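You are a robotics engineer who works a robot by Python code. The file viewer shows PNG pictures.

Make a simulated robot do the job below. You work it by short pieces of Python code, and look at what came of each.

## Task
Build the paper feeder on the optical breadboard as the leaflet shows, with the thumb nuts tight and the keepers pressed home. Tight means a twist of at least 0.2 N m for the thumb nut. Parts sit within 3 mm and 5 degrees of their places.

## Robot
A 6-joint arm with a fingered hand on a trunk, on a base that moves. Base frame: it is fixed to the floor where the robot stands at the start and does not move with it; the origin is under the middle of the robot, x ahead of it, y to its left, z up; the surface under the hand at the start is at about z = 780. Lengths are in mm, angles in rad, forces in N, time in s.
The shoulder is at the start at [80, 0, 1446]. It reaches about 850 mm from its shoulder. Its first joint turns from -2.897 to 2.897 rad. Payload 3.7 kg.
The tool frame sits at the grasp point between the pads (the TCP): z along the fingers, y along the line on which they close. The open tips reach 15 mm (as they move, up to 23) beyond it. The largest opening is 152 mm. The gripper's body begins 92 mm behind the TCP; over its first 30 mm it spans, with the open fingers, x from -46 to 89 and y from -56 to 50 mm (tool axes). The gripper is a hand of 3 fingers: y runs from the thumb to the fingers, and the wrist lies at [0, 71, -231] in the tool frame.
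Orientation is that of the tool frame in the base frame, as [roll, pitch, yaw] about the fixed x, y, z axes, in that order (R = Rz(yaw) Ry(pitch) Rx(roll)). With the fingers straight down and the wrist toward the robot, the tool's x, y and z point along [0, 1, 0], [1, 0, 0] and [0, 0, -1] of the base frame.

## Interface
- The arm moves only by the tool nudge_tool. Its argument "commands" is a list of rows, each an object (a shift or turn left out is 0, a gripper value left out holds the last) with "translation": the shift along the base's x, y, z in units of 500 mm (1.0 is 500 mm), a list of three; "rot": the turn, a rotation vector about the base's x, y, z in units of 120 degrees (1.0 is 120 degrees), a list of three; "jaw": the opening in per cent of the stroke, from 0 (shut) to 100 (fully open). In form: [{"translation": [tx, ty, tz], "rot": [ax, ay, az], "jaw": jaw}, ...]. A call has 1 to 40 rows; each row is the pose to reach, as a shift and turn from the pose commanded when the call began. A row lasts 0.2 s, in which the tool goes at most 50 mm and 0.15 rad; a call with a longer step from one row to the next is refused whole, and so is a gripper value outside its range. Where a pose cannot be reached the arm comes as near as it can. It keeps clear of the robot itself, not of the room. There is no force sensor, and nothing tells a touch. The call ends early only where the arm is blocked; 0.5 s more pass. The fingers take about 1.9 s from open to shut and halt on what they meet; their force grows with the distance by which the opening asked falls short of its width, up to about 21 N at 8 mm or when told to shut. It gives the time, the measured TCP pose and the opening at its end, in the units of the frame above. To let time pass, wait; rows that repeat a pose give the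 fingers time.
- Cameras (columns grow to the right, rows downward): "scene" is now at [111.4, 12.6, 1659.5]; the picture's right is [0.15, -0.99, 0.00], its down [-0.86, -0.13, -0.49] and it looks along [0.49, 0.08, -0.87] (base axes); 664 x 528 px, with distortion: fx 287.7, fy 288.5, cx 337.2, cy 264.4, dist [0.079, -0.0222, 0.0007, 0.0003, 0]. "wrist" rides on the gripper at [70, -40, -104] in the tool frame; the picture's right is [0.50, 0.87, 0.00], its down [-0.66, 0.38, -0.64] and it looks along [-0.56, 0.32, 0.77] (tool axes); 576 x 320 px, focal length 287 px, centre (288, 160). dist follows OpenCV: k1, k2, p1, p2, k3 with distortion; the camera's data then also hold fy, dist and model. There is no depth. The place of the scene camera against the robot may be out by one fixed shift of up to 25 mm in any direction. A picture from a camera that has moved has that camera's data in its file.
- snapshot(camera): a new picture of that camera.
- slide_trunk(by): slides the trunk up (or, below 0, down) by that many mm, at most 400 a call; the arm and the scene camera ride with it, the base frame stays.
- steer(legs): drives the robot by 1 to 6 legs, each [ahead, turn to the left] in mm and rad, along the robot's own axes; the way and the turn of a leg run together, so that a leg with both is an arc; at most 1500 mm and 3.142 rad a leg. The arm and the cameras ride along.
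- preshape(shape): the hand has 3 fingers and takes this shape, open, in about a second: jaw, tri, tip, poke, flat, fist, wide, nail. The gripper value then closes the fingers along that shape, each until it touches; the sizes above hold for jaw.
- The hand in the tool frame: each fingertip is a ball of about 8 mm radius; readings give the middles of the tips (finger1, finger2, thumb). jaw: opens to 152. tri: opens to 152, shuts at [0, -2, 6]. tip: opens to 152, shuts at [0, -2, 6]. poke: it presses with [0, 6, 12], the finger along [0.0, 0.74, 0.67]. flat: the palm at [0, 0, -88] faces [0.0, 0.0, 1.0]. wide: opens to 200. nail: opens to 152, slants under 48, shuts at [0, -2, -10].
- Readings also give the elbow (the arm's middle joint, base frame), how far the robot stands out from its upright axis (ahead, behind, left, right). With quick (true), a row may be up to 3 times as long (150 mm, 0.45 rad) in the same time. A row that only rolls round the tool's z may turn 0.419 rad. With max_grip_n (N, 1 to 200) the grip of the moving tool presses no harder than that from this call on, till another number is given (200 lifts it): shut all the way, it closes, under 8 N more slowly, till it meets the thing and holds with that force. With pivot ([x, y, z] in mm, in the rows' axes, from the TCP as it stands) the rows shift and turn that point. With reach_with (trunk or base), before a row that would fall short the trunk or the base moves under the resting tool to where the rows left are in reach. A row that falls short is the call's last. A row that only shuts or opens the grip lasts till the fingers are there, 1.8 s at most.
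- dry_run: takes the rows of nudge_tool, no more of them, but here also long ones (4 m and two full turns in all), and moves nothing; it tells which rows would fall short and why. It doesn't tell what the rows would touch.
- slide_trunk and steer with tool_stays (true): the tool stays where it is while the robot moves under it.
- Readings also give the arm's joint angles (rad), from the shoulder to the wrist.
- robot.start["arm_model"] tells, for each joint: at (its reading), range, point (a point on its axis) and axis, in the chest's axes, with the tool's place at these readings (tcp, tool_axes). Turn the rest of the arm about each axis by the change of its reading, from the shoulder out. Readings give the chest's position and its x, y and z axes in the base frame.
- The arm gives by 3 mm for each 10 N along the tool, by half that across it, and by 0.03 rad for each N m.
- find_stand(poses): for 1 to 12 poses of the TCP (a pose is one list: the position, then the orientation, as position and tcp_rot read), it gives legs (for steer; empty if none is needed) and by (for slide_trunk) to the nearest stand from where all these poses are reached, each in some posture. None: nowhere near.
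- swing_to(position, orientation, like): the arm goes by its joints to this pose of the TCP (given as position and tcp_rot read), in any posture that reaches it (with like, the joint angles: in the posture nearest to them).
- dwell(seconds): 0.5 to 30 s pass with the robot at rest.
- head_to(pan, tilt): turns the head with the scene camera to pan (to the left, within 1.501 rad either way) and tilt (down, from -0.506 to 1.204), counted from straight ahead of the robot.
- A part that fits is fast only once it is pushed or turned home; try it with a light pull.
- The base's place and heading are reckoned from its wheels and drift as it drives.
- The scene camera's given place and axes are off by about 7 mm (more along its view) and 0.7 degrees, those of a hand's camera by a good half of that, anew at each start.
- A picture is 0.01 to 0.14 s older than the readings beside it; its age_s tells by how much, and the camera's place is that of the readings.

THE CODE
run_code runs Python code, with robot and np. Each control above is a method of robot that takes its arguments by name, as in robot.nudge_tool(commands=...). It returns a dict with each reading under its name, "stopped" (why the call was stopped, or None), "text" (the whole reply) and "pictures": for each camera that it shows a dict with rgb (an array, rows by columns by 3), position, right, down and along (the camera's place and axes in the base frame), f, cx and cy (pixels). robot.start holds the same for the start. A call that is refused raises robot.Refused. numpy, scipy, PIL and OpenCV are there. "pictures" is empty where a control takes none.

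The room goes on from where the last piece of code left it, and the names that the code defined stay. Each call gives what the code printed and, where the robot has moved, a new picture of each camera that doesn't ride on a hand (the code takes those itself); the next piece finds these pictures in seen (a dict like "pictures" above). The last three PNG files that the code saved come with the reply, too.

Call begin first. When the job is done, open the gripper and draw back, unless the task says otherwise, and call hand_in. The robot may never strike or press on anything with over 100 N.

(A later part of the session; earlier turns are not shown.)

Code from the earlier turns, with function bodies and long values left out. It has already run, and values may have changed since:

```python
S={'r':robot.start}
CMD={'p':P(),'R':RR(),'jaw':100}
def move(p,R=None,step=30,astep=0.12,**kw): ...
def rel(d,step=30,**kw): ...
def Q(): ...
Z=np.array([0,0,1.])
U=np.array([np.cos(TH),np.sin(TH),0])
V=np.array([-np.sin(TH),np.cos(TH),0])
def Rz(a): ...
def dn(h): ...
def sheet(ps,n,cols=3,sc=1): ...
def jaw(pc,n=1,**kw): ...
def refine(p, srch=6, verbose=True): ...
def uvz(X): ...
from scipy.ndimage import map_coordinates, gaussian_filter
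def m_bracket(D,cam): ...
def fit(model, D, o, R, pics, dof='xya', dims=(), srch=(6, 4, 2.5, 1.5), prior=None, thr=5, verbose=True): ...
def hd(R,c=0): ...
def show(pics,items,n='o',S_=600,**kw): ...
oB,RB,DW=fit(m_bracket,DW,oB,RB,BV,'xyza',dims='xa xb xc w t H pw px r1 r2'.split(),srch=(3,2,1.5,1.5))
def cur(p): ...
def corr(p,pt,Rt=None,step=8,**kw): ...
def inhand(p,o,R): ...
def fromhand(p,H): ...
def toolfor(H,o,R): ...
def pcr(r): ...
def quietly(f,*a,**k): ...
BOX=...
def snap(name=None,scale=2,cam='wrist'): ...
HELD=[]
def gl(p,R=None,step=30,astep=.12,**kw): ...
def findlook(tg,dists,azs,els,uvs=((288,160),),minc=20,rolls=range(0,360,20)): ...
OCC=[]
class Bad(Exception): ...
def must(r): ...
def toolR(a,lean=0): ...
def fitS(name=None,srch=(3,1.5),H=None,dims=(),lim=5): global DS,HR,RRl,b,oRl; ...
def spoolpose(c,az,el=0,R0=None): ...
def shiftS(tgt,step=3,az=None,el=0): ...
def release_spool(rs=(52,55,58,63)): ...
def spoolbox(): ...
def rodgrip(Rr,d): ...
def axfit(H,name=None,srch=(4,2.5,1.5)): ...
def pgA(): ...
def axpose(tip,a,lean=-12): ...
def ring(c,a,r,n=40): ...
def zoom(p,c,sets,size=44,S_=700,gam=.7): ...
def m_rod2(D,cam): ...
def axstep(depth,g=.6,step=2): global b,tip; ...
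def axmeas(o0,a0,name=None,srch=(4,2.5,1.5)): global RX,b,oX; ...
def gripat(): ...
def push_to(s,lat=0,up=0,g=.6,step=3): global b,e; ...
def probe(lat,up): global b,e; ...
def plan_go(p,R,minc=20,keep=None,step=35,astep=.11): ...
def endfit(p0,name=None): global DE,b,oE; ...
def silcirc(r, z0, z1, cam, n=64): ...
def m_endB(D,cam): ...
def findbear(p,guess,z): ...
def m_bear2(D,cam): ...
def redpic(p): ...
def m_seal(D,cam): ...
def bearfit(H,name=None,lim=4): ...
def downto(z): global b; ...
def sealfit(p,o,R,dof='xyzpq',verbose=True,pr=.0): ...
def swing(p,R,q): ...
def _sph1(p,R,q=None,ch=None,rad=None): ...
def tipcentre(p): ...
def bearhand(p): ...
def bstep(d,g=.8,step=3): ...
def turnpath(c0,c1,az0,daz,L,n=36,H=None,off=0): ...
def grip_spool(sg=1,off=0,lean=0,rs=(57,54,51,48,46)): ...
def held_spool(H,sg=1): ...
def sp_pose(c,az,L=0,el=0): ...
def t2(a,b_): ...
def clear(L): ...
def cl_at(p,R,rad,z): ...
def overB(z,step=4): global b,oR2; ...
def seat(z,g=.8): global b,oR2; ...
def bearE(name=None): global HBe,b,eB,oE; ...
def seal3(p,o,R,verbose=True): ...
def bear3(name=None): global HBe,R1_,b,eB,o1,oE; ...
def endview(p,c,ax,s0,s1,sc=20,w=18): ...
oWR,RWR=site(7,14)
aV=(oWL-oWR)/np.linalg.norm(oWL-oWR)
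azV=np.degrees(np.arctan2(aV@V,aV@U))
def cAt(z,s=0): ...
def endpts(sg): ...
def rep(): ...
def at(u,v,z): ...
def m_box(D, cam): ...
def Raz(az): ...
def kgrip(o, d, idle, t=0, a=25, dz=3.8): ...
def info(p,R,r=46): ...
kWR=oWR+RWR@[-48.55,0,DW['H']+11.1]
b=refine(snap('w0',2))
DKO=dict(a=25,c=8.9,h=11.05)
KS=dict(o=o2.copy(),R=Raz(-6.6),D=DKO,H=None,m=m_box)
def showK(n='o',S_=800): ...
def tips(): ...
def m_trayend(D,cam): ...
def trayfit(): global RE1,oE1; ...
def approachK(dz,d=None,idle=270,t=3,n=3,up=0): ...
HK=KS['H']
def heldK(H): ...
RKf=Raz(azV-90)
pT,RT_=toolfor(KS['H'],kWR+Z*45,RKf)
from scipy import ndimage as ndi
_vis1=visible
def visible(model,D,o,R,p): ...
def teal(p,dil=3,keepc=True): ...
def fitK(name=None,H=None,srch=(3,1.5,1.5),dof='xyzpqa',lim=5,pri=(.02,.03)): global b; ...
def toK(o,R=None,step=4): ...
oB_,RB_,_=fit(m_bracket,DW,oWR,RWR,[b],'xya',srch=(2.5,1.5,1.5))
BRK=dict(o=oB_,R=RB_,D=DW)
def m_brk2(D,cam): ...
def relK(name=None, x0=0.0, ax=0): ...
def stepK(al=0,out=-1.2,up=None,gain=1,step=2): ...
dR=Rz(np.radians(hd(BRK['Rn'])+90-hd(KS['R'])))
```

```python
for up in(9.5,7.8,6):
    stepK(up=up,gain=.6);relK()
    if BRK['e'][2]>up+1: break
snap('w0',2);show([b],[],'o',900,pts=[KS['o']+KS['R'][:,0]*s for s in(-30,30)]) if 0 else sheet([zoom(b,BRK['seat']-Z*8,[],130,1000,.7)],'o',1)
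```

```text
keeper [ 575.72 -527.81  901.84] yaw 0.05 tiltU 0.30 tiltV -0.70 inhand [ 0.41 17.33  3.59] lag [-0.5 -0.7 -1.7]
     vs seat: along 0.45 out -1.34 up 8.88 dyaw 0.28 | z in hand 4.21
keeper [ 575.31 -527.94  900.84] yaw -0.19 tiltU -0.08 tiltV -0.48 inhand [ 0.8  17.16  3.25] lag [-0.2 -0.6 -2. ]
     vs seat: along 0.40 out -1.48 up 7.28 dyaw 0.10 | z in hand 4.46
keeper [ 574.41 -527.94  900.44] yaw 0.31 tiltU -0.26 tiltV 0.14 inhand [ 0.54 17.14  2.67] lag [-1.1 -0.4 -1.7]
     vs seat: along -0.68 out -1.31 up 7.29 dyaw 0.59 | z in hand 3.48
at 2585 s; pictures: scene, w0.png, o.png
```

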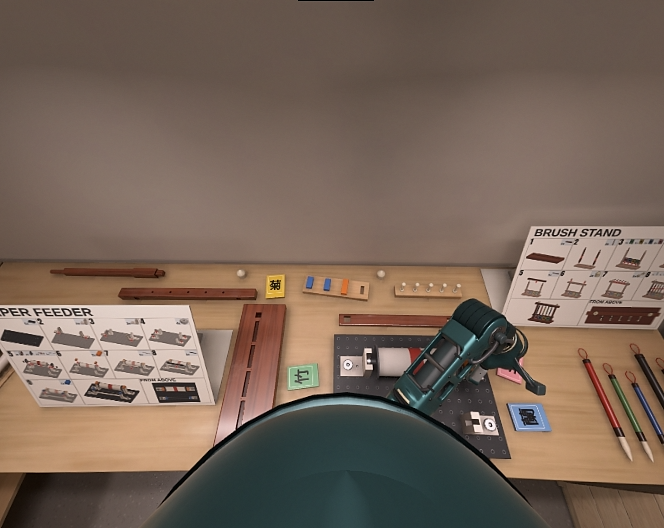

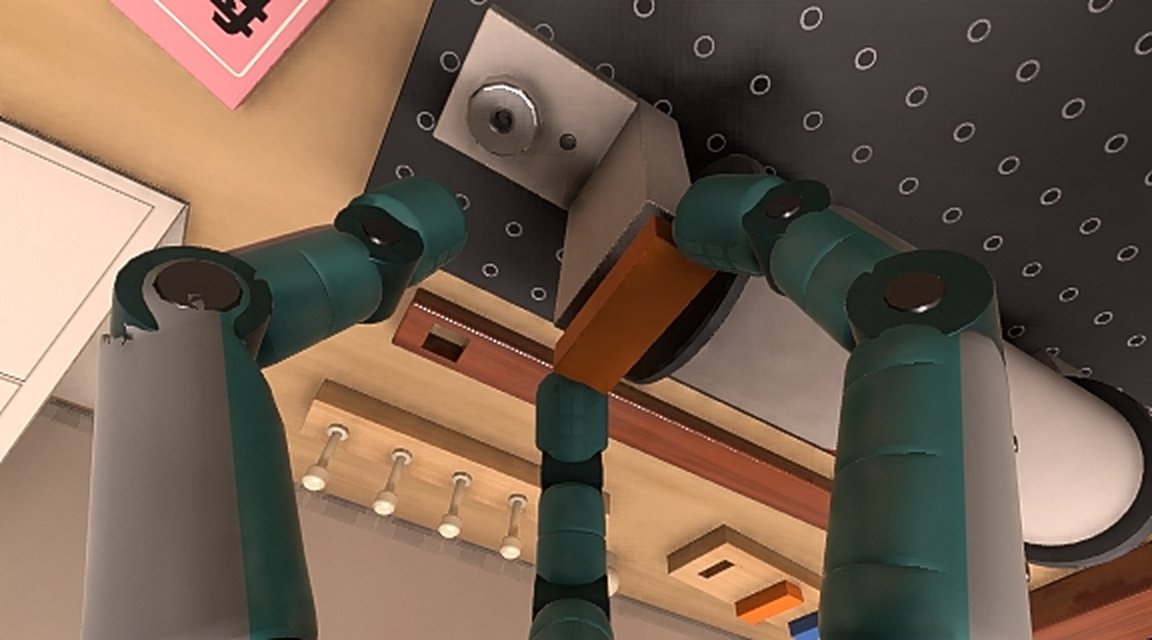

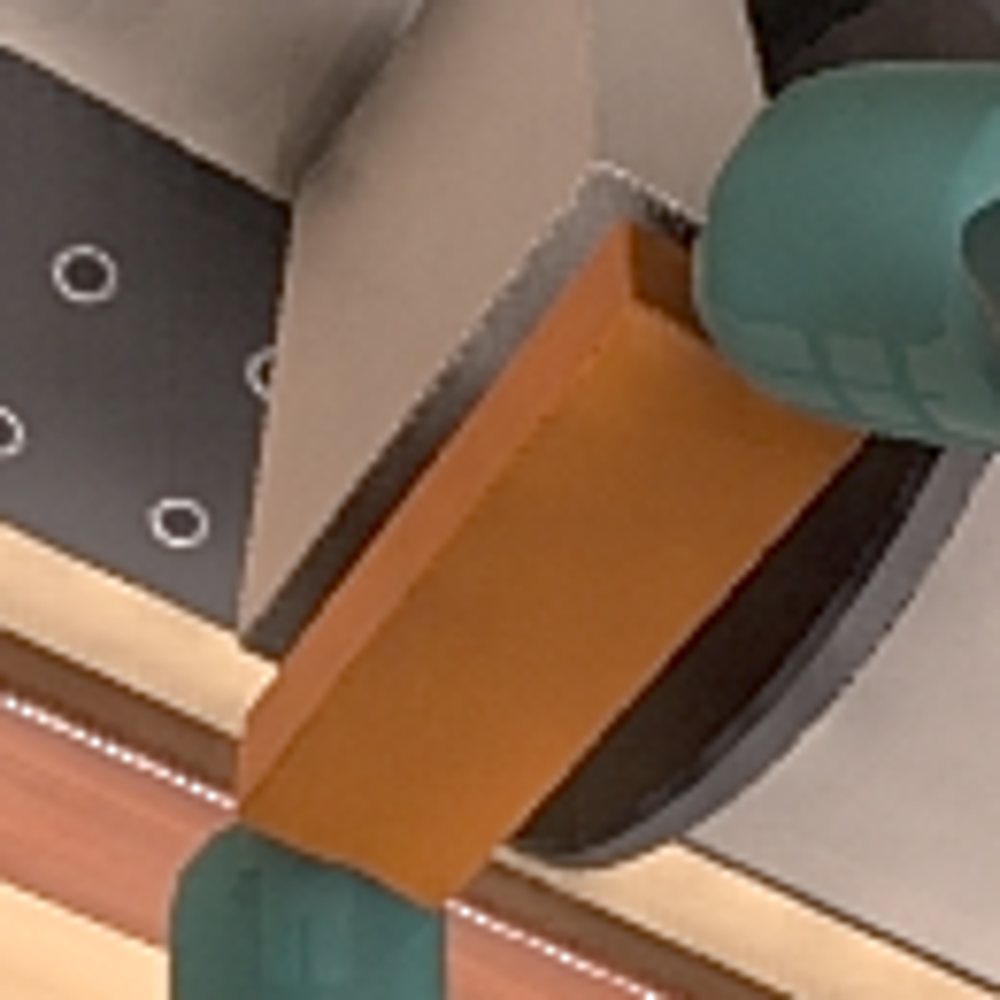

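```python
rel(-Z*2+BRK['ey']*.4,1,quiet=True);relK()
print(np.round(S['r']['fingertips'],1).tolist())
sheet([zoom(b,BRK['seat']-Z*8,[],130,1000,.7)],'o',1)
```

```text
keeper [ 574.84 -527.97  898.91] yaw 0.05 tiltU 0.71 tiltV 0.68 inhand [ 0.58 17.14  2.69] lag [-1.1 -0.5 -1.2]
     vs seat: along -0.26 out -1.29 up 5.68 dyaw 0.32 | z in hand 3.57
[[32.0, 17.6, 6.4], [-31.1, 18.1, 5.8], [-0.3, -36.7, 5.9]]
at 2586 s; pictures: scene, o.png
```

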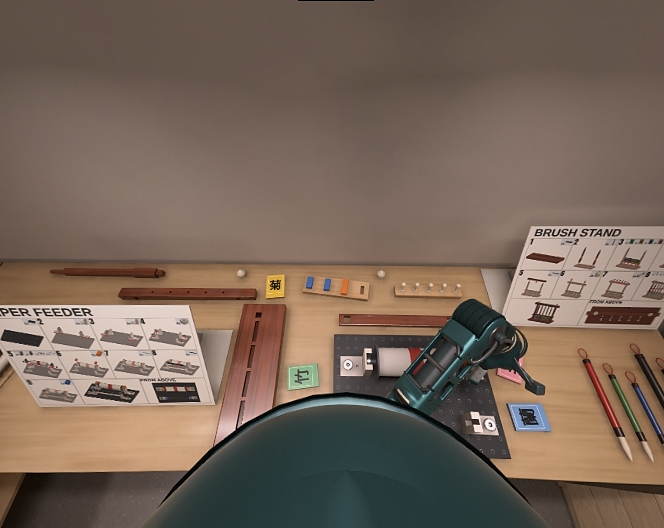

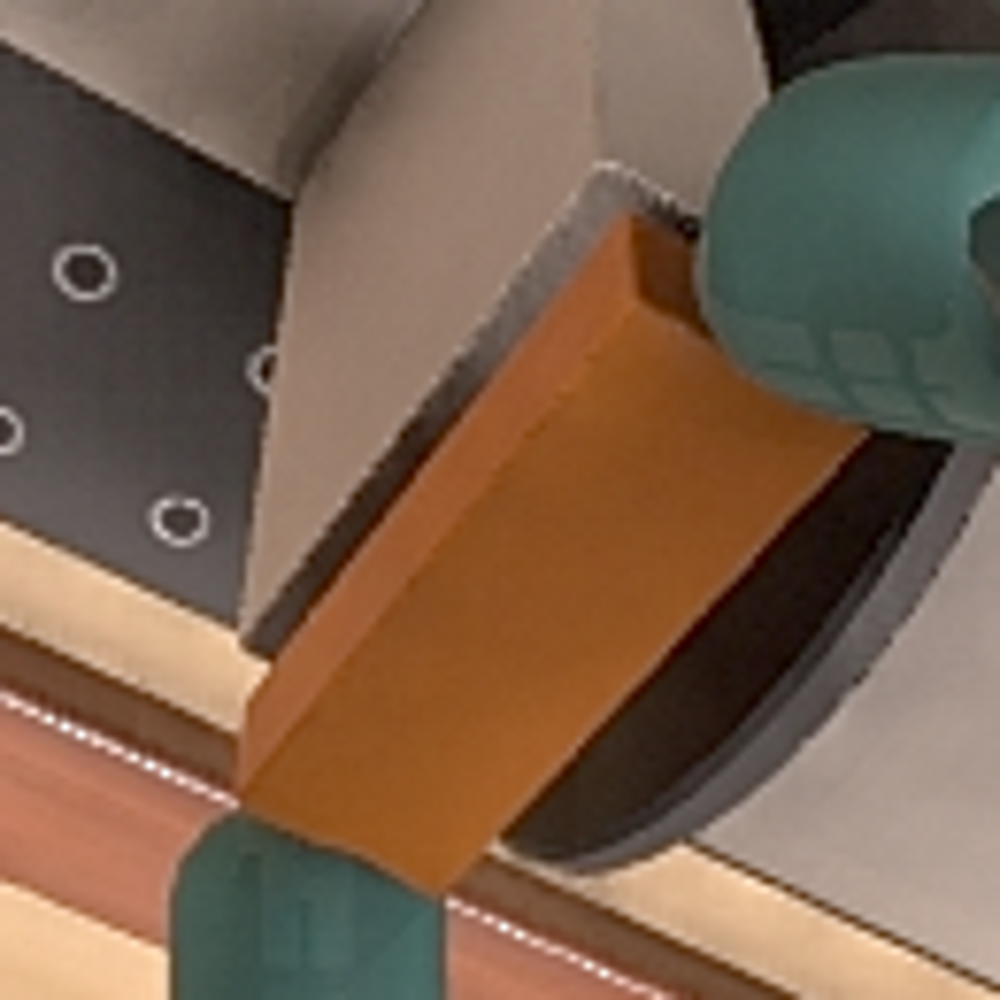

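```python
stepK(al=BRK['e'][0]*.5,out=-.1,up=4.5,step=1);relK()
for k in range(3):
    u0=BRK['e'][2];rel(-Z*1.7,1,quiet=True);relK()
    if u0-BRK['e'][2]<.8: break
sheet([zoom(b,BRK['seat']-Z*8,[],130,1000,.7)],'o',1)
```

```text
Traceback (most recent call last):
  File "code295", line 1, in <module>
    stepK(al=BRK['e'][0]*.5,out=-.1,up=4.5,step=1);relK()
                                                   ~~~~^^
  File "code292", line 6, in relK
    fitK(name,H=KS['H'])
    ~~~~^^^^^^^^^^^^^^^^
  File "code291", line 18, in fitK
    if np.linalg.norm(o_-o)>lim: raise Bad('keeper fit jumped %s'%(o_-o))
                                 ^^^^^^^^^^^^^^^^^^^^^^^^^^^^^^^^^^^^^^^^
Bad: keeper fit jumped [-3.838 -3.04   4.768]
at 2587 s; pictures: scene
```

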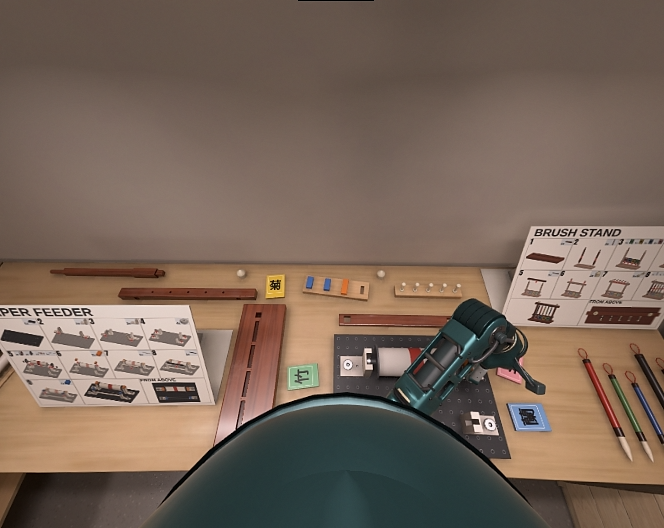

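```python
b=refine(snap('w0',2));print(np.round(S['r']['fingertips'],1).tolist(),(uvz(cur(b)[0])-uvz(CMD['p'])).round(1))
sheet([zoom(b,BRK['seat']-Z*8,[],130,1000,.7)],'o',1)
```

```text
rings 25 corr [-0.74 -0.6   0.33] [ 0.5 -0.1  0.2]
[[31.2, 18.6, 5.0], [-30.9, 18.0, 5.6], [-0.3, -36.7, 5.9]] [-0.2 -0.9 -1.3]
at 2587 s; pictures: w0.png, o.png
```

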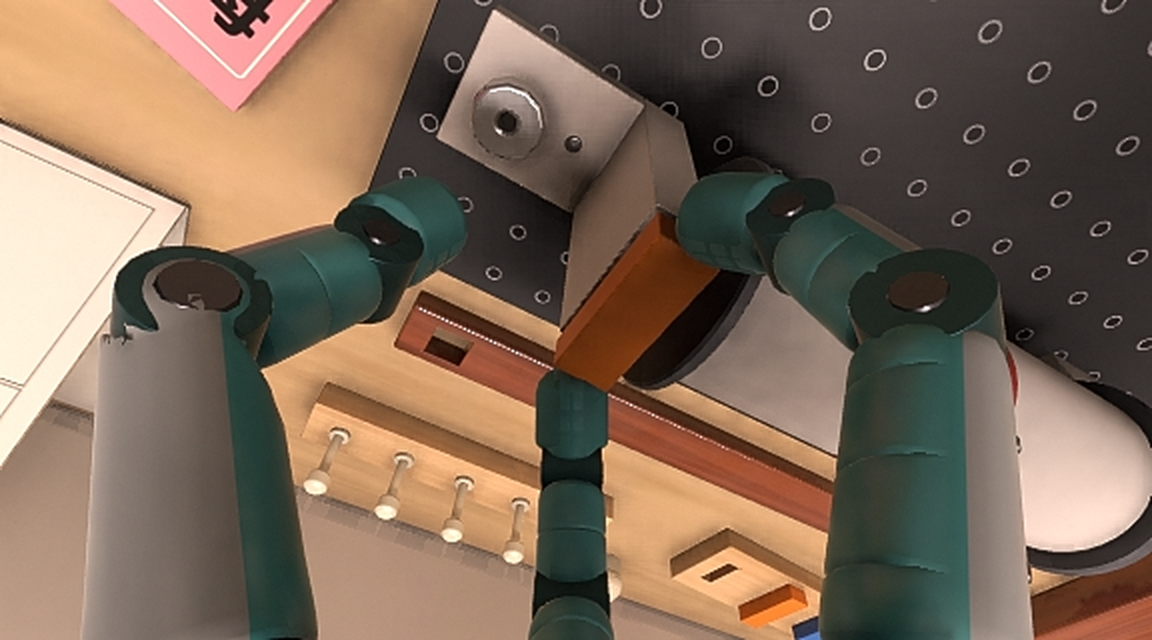

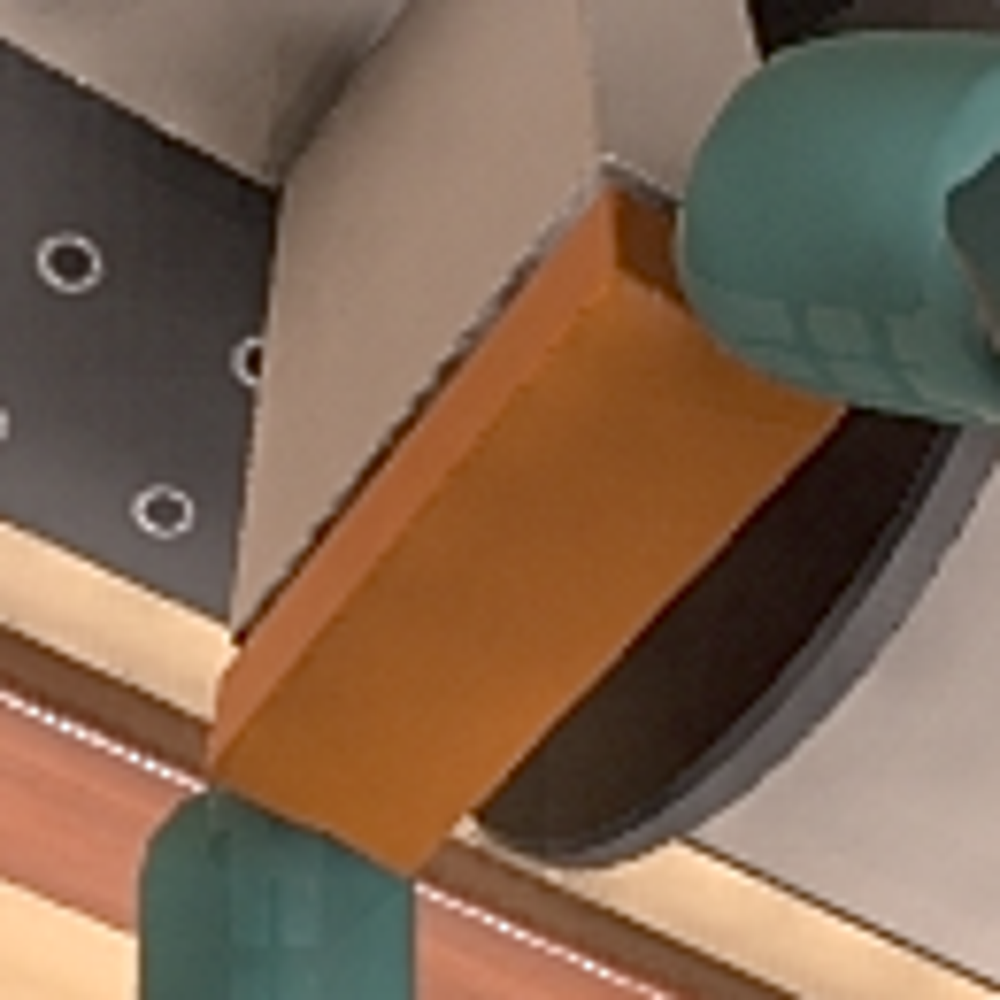

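```python
def chroma(p,blue=False):
    a=gaussian_filter(p['rgb'].astype('f4'),(.5,.5,0))
    if blue: c=a[...,2]-a[...,0]*.9-8;m=np.clip((a[...,2]-a[...,0])/(a[...,2]+a[...,0]+10)/.25,0,1)
    else: c=a[...,0]-1.75*a[...,2];m=np.clip(((a[...,0]-a[...,2])/(a[...,0]+a[...,2]+10)-.3)/.2,0,1)
    q=dict(p);q['g']=np.stack([np.clip(c,-15,None)*1.5,m*a[...,1]*1.0,m*40],-1);return q
def fitK(name=None,H=None,srch=(2.5,1.5,1.5),dof='xyzpqa',lim=4,pri=(.06,.05)):
    global b
    b=refine(snap(name),verbose=False);b['mask']=teal(b);q=chroma(b,KS['D']['a']<20)
    o,R=(KS['o'],KS['R']) if H is None else fromhand(b,H)
    o_,R_,_=quietly(fit,KS['m'],KS['D'],o,R,[q],dof,srch=srch,prior=np.array([pri[0]]*3+[pri[1]]*3),thr=4)
    if np.linalg.norm(o_-o)>lim: raise Bad('keeper fit jumped %s'%(o_-o))
    KS['o'],KS['R']=o_,R_;KS['H']=inhand(b,o_,R_);z=R_[:,2]
    print('keeper',uvz(o_).round(2),'yaw %.2f tiltU %.2f tiltV %.2f'%(hd(R_),np.degrees(z@U),np.degrees(z@V)),'inhand',KS['H'][0].round(2),'lag',(uvz(cur(b)[0])-uvz(CMD['p'])).round(1))
relK();relK()
showK('o',900)
```

```text
Traceback (most recent call last):
  File "code297", line 14, in <module>
    relK();relK()
    ~~~~^^
  File "code292", line 6, in relK
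    fitK(name,H=KS['H'])
    ~~~~^^^^^^^^^^^^^^^^
  File "code297", line 11, in fitK
    if np.linalg.norm(o_-o)>lim: raise Bad('keeper fit jumped %s'%(o_-o))
                                 ^^^^^^^^^^^^^^^^^^^^^^^^^^^^^^^^^^^^^^^^
Bad: keeper fit jumped [-2.6   -2.113  3.115]
at 2587 s; pictures: none, as the robot has not moved
```

```python
def inframe(p,a,R):
    q=dict(p);q['position']=R.T@(p['position']-a)
    for k in('right','down','along'): q[k]=R.T@p[k]
    return q
def fitH(name=None,srch=(2.5,1.5,1.5),idle=None,pri=.04):
    global b
    idle=KS.get('idle',270) if idle is None else idle
    b=refine(snap(name),verbose=False);b['mask']=teal(b);a,Rt=cur(b);A=Rz(np.radians(idle-270))
    q=inframe(chroma(b,KS['D']['a']<20),a,Rt@A);o=A.T@KS['H'][0];o[0]=0;R=A.T@KS['H'][1]
    o_,R_,_=quietly(fit,KS['m'],KS['D'],o,R,[q],'yzpqa',srch=srch,prior=np.array([pri]*6),thr=4)
    KS['H']=(A@o_,A@R_);KS['o'],KS['R']=fromhand(b,KS['H']);z=KS['R'][:,2]
    print('keeper',uvz(KS['o']).round(2),'yaw %.2f tiltU %.2f tiltV %.2f'%(hd(KS['R']),np.degrees(z@U),np.degrees(z@V)),'inhand',o_.round(2),'lag',(uvz(cur(b)[0])-uvz(CMD['p'])).round(1))
def relK(name=None,held=True):
    if held: fitH(name)
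    else: fitK(name)
    OCC[:]=[(KS['o'],KS['R'],m_box(KS['D'],None)[1])]
    o,R,_=quietly(fit,m_brk2,BRK['D'],BRK['o'],BRK['R'],[b],'xya',srch=(2,1.5),thr=4);OCC.clear()
    if np.linalg.norm(o-BRK['o'])>2: raise Bad('bracket fit jumped')
    BRK['on'],BRK['Rn']=o,R;seat=o+R@[-48.55,0,BRK['D']['H']+11.05];BRK['seat']=seat
    ey=R[:,1]*np.sign(R[:,1]@U);BRK['ey']=ey;d=KS['o']-seat
    BRK['e']=np.array([d@ey,d@R[:,0],d[2]]);dy=np.degrees(np.arcsin(np.cross(ey,KS['R'][:,0]*np.sign(KS['R'][:,0]@ey))[2]));BRK['dy']=dy
    print('     vs seat: along %.2f out %.2f up %.2f dyaw %.2f'%(*BRK['e'],dy))
relK();relK();showK('o',900)
```

```text
keeper [ 576.41 -528.77  895.37] yaw -1.19 tiltU -0.67 tiltV -1.50 inhand [ 0.   18.09  4.94] lag [-0.2 -0.9 -1.3]
     vs seat: along 0.77 out -0.10 up 3.04 dyaw -0.96
keeper [ 576.41 -528.77  895.32] yaw -1.13 tiltU -0.61 tiltV -1.70 inhand [ 0.   18.1   4.99] lag [-0.2 -0.9 -1.3]
     vs seat: along 0.77 out -0.11 up 2.99 dyaw -0.90
at 2587 s; pictures: o.png
```

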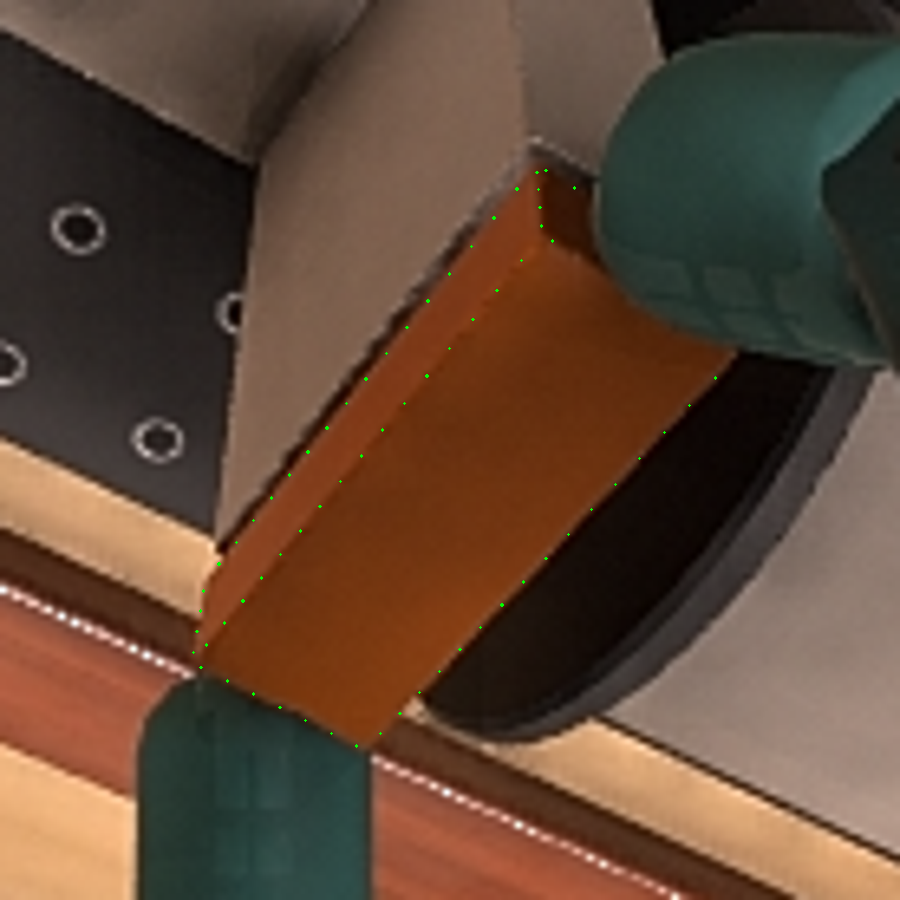

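```python
rel(-Z*1.5-BRK['ey']*.5,1,quiet=True);relK()
for k in range(3):
    rel(-Z*1.5,1,quiet=True);relK()
    if KS['H'][0][2]<2.6 or (cur(b)[0]-CMD['p'])[2]>.6: break
print(np.round(S['r']['fingertips'],1).tolist())
sheet([zoom(b,BRK['seat']-Z*8,[],130,1000,.7)],'o',1)
```

```text
keeper [ 575.41 -529.42  895.18] yaw -0.78 tiltU 0.31 tiltV 1.56 inhand [ 0.   17.42  3.42] lag [-0.7 -1.  -1.5]
     vs seat: along -0.27 out 0.54 up 2.85 dyaw -0.54
keeper [ 575.34 -529.07  893.67] yaw 0.07 tiltU 0.65 tiltV 0.76 inhand [ 0.   17.41  3.37] lag [-0.8 -0.6 -1.6]
     vs seat: along -0.35 out 0.17 up 1.34 dyaw 0.34
keeper [ 575.71 -529.15  893.15] yaw 0.03 tiltU 0.48 tiltV 0.20 inhand [ 0.   17.56  3.38] lag [-0.4 -0.8 -0.6]
     vs seat: along 0.05 out 0.27 up 0.83 dyaw 0.24
keeper [ 575.75 -529.2   893.04] yaw -0.14 tiltU 0.99 tiltV 0.14 inhand [ 0.   17.51  2.52] lag [-0.3 -0.9 -0.1]
     vs seat: along 0.09 out 0.29 up 0.71 dyaw 0.05
[[32.6, 18.1, 6.4], [-32.6, 17.9, 6.2], [-0.3, -36.7, 5.9]]
at 2590 s; pictures: scene, o.png
```

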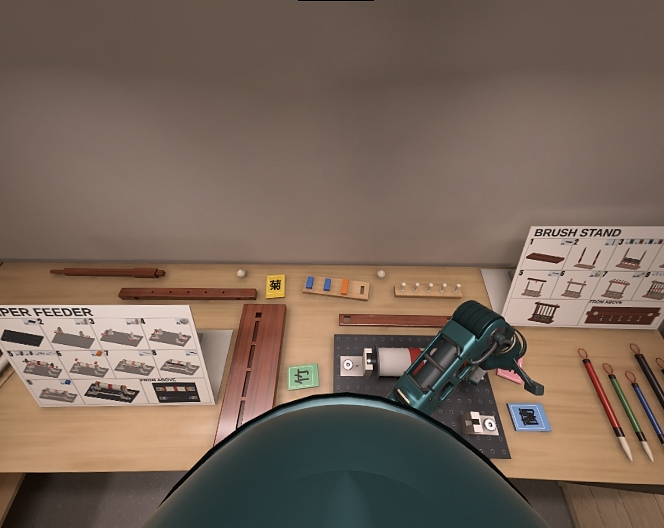

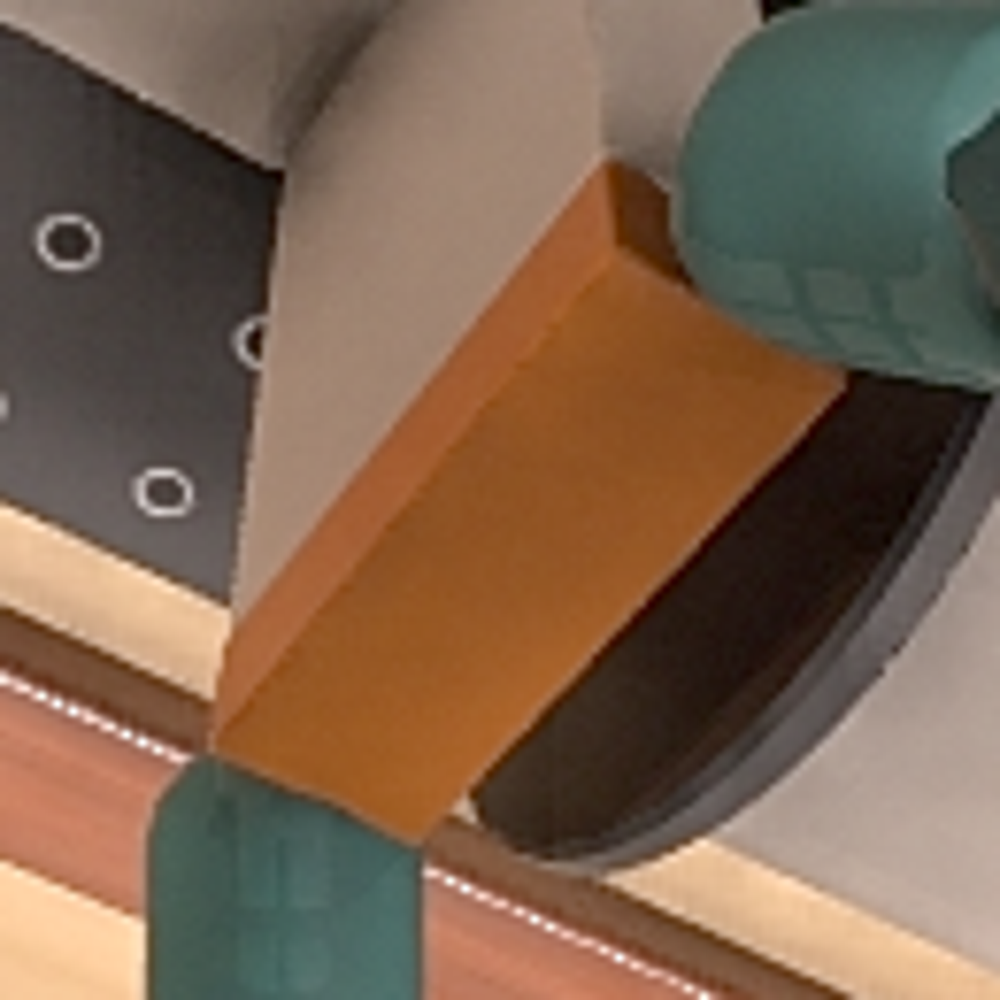

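```python
rel(Z*2.5,1,quiet=True);relK()
rel(Z*1.5,1,quiet=True);relK()
rel(Z*1.0,1,quiet=True);relK()
```

```text
keeper [ 575.54 -529.04  893.48] yaw -0.19 tiltU 0.51 tiltV 0.24 inhand [ 0.   17.61  3.51] lag [-0.6 -0.8 -1.1]
     vs seat: along -0.16 out 0.15 up 1.15 dyaw 0.04
keeper [ 575.93 -527.92  893.93] yaw -0.55 tiltU -0.34 tiltV -1.67 inhand [ 0.   17.93  4.86] lag [-0.2  0.1 -0.8]
     vs seat: along 0.24 out -0.94 up 1.60 dyaw -0.32
keeper [ 575.94 -528.02  895.54] yaw -0.50 tiltU -0.35 tiltV -0.99 inhand [ 0.   17.96  4.13] lag [-0.2 -0.1 -0.9]
     vs seat: along 0.25 out -0.88 up 3.21 dyaw -0.27
at 2593 s; pictures: scene
```

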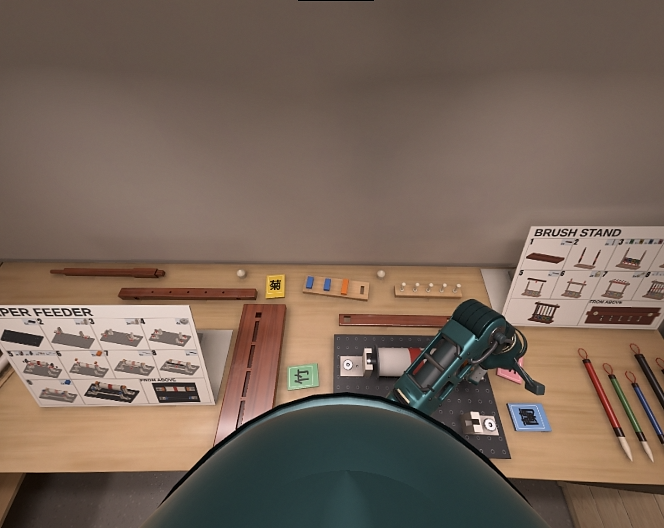

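```python
stepK(al=0,out=0,up=1.2,step=1);relK()
stepK(al=0,out=0,up=BRK['e'][2]-1.5,gain=.7,step=1);relK()
for r_ in(39,42,46): jaw(pcr(r_),2)
HELD.clear();relK(held=False)
rel(Z*18,5,quiet=True);relK('w0',held=False);showK('o',900)
```

```text
keeper [ 575.35 -529.57  894.36] yaw -0.09 tiltU -0.40 tiltV -0.26 inhand [ 0.   17.63  3.24] lag [-0.5 -0.5 -1. ]
     vs seat: along -0.32 out 0.65 up 2.03 dyaw 0.14
keeper [ 575.52 -529.36  892.93] yaw 0.00 tiltU 0.43 tiltV 0.04 inhand [ 0.   17.73  3.48] lag [-0.6 -0.8 -0.7]
     vs seat: along -0.04 out 0.35 up 0.60 dyaw 0.12
keeper [ 575.33 -529.61  894.14] yaw -0.09 tiltU -0.71 tiltV -0.14 inhand [ 0.18 17.5   1.88] lag [-0.5 -0.9 -1.1]
     vs seat: along -0.40 out 0.70 up 1.81 dyaw 0.18
keeper [ 575.82 -529.26  893.13] yaw 0.58 tiltU 0.90 tiltV -0.61 inhand [ 0.82 18.41 20.84] lag [ 0.3 -0.4 -1.1]
     vs seat: along 0.10 out 0.30 up 0.80 dyaw 0.83
at 2598 s; pictures: scene, w0.png, o.png
```

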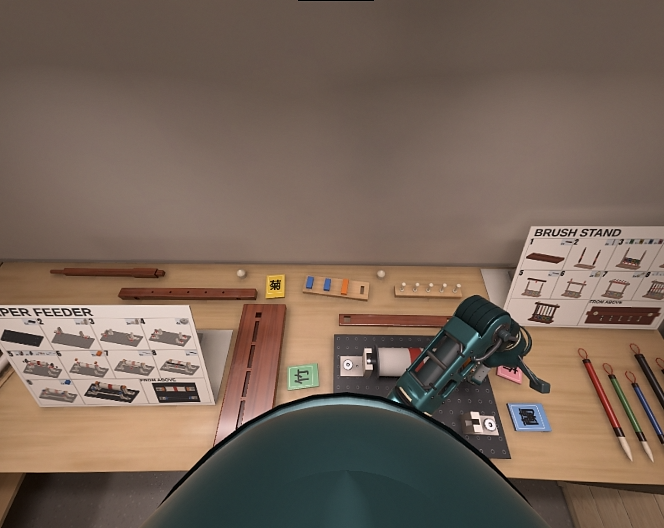

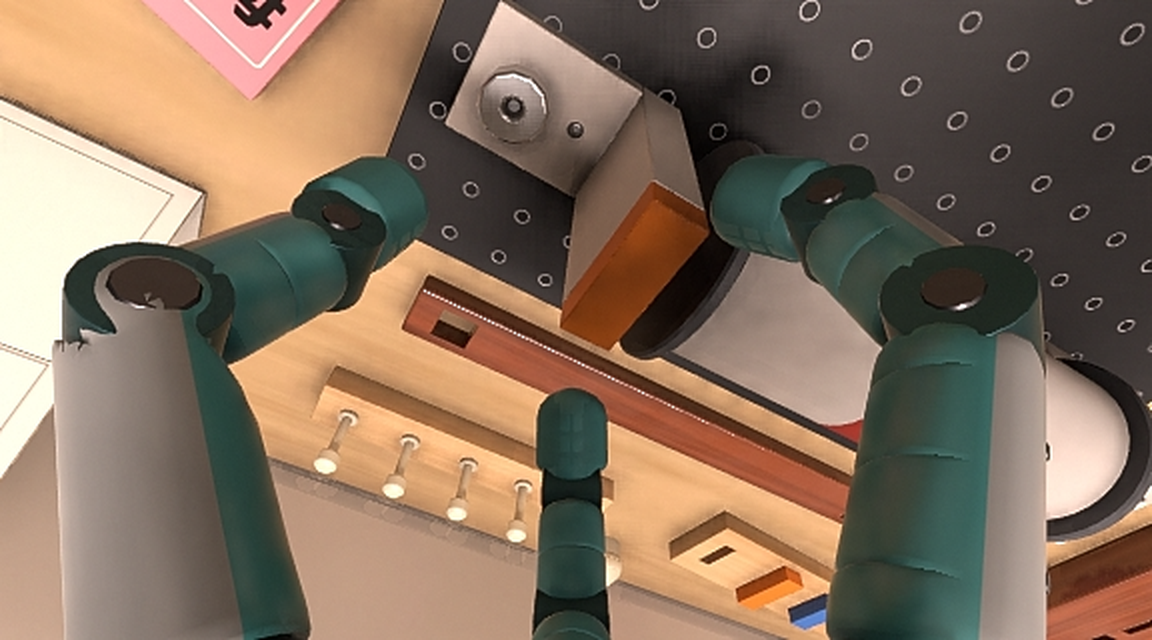

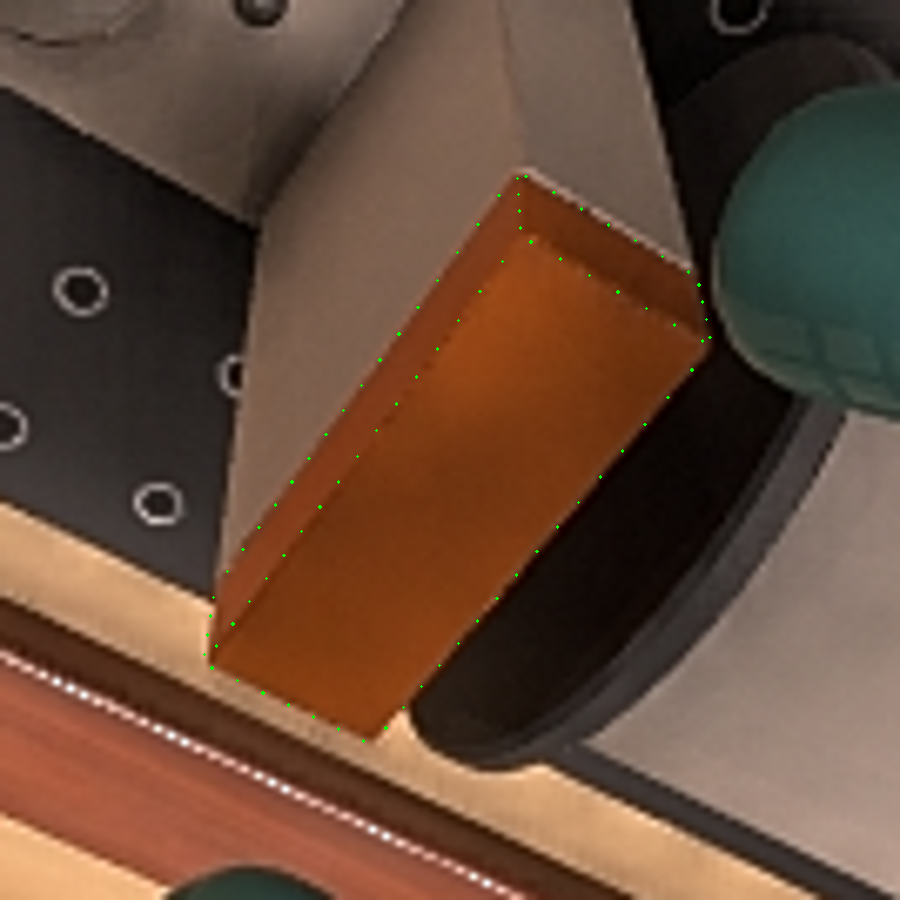

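```python
def pressK(seat,Rp,steps=(0,2,4,6,8,10),lim=10.5):
    global b
    jaw(0,2)
    pp=seat+Z*14.3-Rp@[0,-2,0]
    move(pp+Z*5,Rp,5,quiet=True);b=refine(snap(),verbose=False);corr(b,pp+Z*2.5,Rp,3,quiet=True);b=refine(snap(),verbose=False)
    l0=cur(b)[0]-CMD['p'];c0=CMD['p']+[0,0,pp[2]-cur(b)[0][2]];print('start',(uvz(cur(b)[0])-uvz(pp)).round(1))
    for s in steps:
        move(c0-Z*s,None,1,quiet=True);b=refine(snap(),verbose=False);lag=(cur(b)[0]-CMD['p']-l0)
        print(s,'tcp',(uvz(cur(b)[0])-uvz(pp)).round(1),'lag %.1f'%lag[2],np.round(S['r']['fingertips'],0).tolist())
        if lag[2]>lim: break
    return c0
Rp=dn(90.3)
c0=pressK(BRK['seat'],Rp,(0,2,4,6));snap('w0',2)
```

```text
start [-0.4 -0.3  3.2]
0 tcp [-0.1 -0.3  2.3] lag 2.3 [[4.0, 4.0, 7.0], [-6.0, 3.0, 5.0], [-0.0, -6.0, 6.0]]
2 tcp [-0.3 -0.2  2.1] lag 4.1 [[4.0, 4.0, 7.0], [-6.0, 3.0, 5.0], [-0.0, -6.0, 6.0]]
4 tcp [-0.2 -0.2  2. ] lag 6.0 [[5.0, 2.0, 6.0], [-6.0, 3.0, 5.0], [-0.0, -6.0, 6.0]]
6 tcp [-0.4 -0.2  2. ] lag 8.0 [[5.0, 2.0, 6.0], [-6.0, 3.0, 5.0], [-0.0, -6.0, 6.0]]
at 2605 s; pictures: scene, w0.png
```

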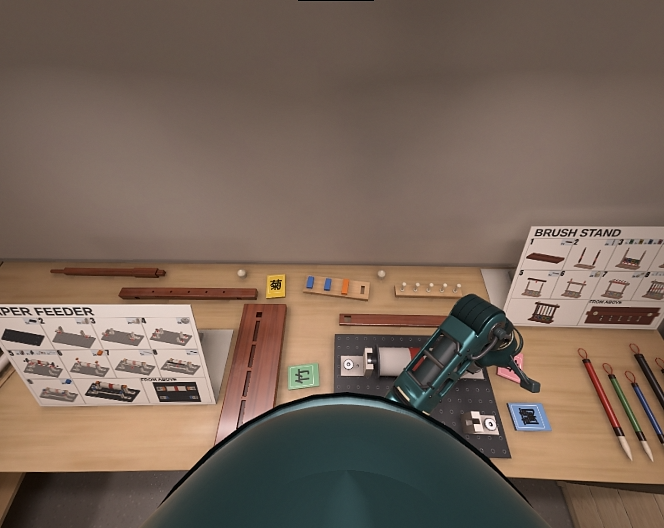

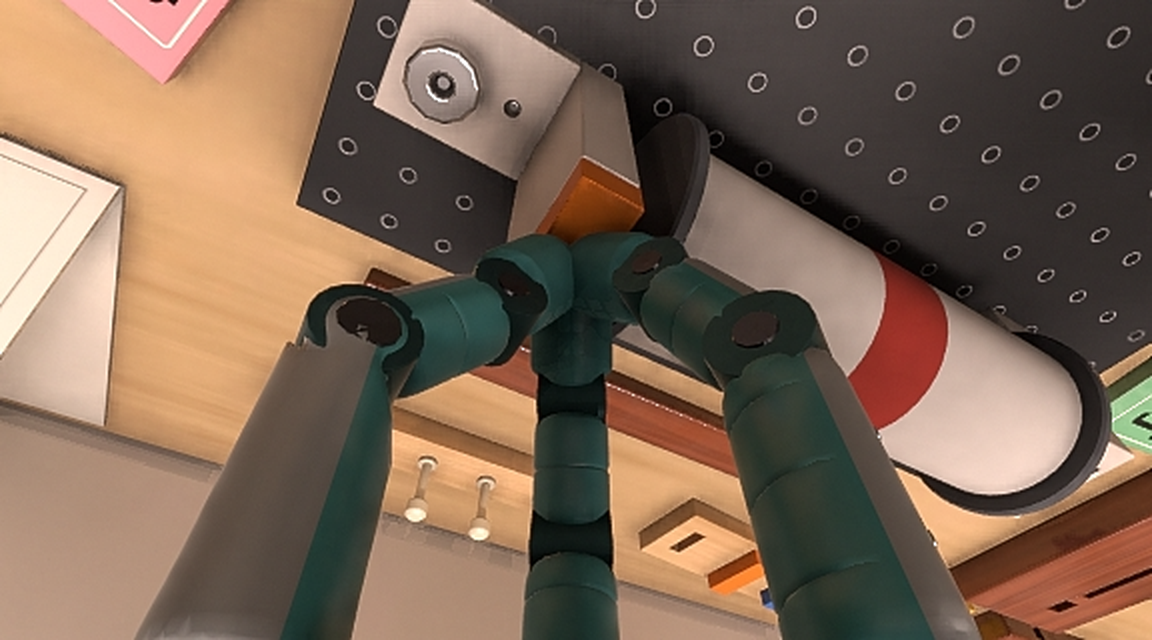

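```python
def pullK(d,idle=270,t=3,n=(1.5,1.5,1.5,1.5),short=1.6):
    a=KS['D']['a'];rc=(a+8)/np.cos(np.pi/6);KS['idle']=idle
    jaw(pcr(rc+8),2);KS['o']=BRK['seat']+Z*.5;KS['R']=Raz(hd(BRK['Rn'])+90 if BRK['Rn'][:,0]@V<0 else hd(BRK['Rn'])-90)
    pK,RK_=kgrip(KS['o'],d,idle,t,a,3.5);move(pK+Z*19,RK_,5,quiet=True);relK(held=False)
    pK,RK_=kgrip(BRK['seat']+Z*.5,d,idle,t,a,3.5);corr(b,pK,RK_,4,quiet=True);relK(held=False)
    for r_ in(rc+3,rc+.5,rc-short): jaw(pcr(r_),2)
    relK()
    for s in n:
        rel(Z*s,1,quiet=True);relK()
        if BRK['e'][2]>2.8: break
move(c0+Z*9,None,3,quiet=True)
pullK(-aV,n=(1.5,1.5,1.5))
```

```text
keeper [ 575.84 -529.33  893.87] yaw 0.69 tiltU 1.93 tiltV -0.38 inhand [-0.97 20.36 19.5 ] lag [-0.9 -1.1 -1. ]
     vs seat: along 0.03 out 0.42 up 1.54 dyaw 1.06
keeper [ 575.41 -529.53  894.42] yaw -0.54 tiltU -0.67 tiltV 0.73 inhand [ 0.32 18.33  0.18] lag [-0.9 -1.3 -1.7]
     vs seat: along -0.37 out 0.60 up 2.09 dyaw -0.17
keeper [ 575.76 -529.    893.34] yaw 0.06 tiltU 0.25 tiltV 0.88 inhand [ 0.   18.96  1.53] lag [-0.9 -1.3 -1.4]
     vs seat: along 0.05 out 0.08 up 1.01 dyaw 0.32
keeper [ 575.71 -529.08  893.52] yaw 0.18 tiltU 0.66 tiltV 0.66 inhand [ 0.   18.79  2.45] lag [-1.  -1.2 -1.8]
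     vs seat: along 0.03 out 0.15 up 1.19 dyaw 0.44
keeper [ 575.88 -528.93  893.23] yaw 0.17 tiltU 0.44 tiltV 0.54 inhand [ 0.   19.05  4.65] lag [-0.8 -1.2 -1.4]
     vs seat: along 0.19 out 0.02 up 0.90 dyaw 0.41
keeper [ 576.1  -528.83  892.87] yaw 0.29 tiltU 0.76 tiltV 0.67 inhand [ 0.   19.28  5.39] lag [-0.6 -1.3 -2.5]
     vs seat: along 0.41 out -0.11 up 0.54 dyaw 0.53
at 2616 s; pictures: scene
```

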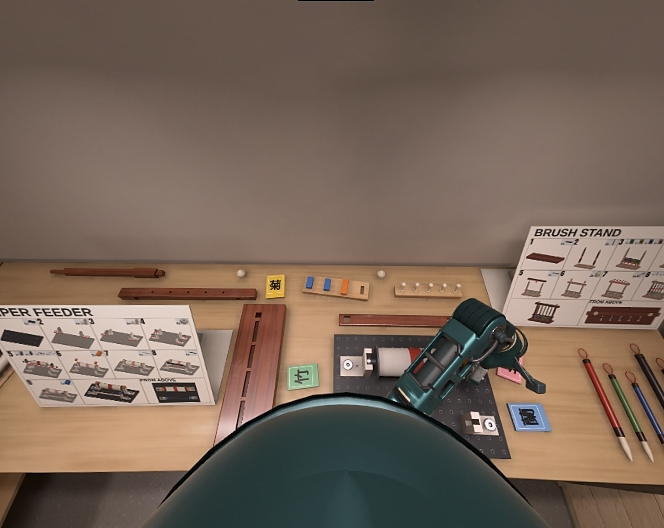

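```python
rel(-Z*2,1,quiet=True)
for r_ in(39,46): jaw(pcr(r_),2)
rel(Z*40,8,quiet=True)
BOX['wR']=(550,602,-540,-518,894);KDONE={'wR':dict(BRK)}
r=findlook(BRK['seat']-Z*11,[150,170,200],[270,250,290,230,310],[10,20,30],uvs=((288,130),),minc=18,rolls=range(0,360,20))
b=refine(snap('w0',2));sheet([zoom(b,BRK['seat']-Z*8,[],130,1000,.7)],'o',1)
```

```text
t2630 uvz [ 592.  -547.5  901.6] h -165.2 w 75.2 m 0.22 cz 1387  
(170, 310, 20, 180, (288, 130), 18)
rings 38 corr [-0.8   0.06 -0.45] [0.3 0.6 0.4]
at 2630 s; pictures: scene, w0.png, o.png
```

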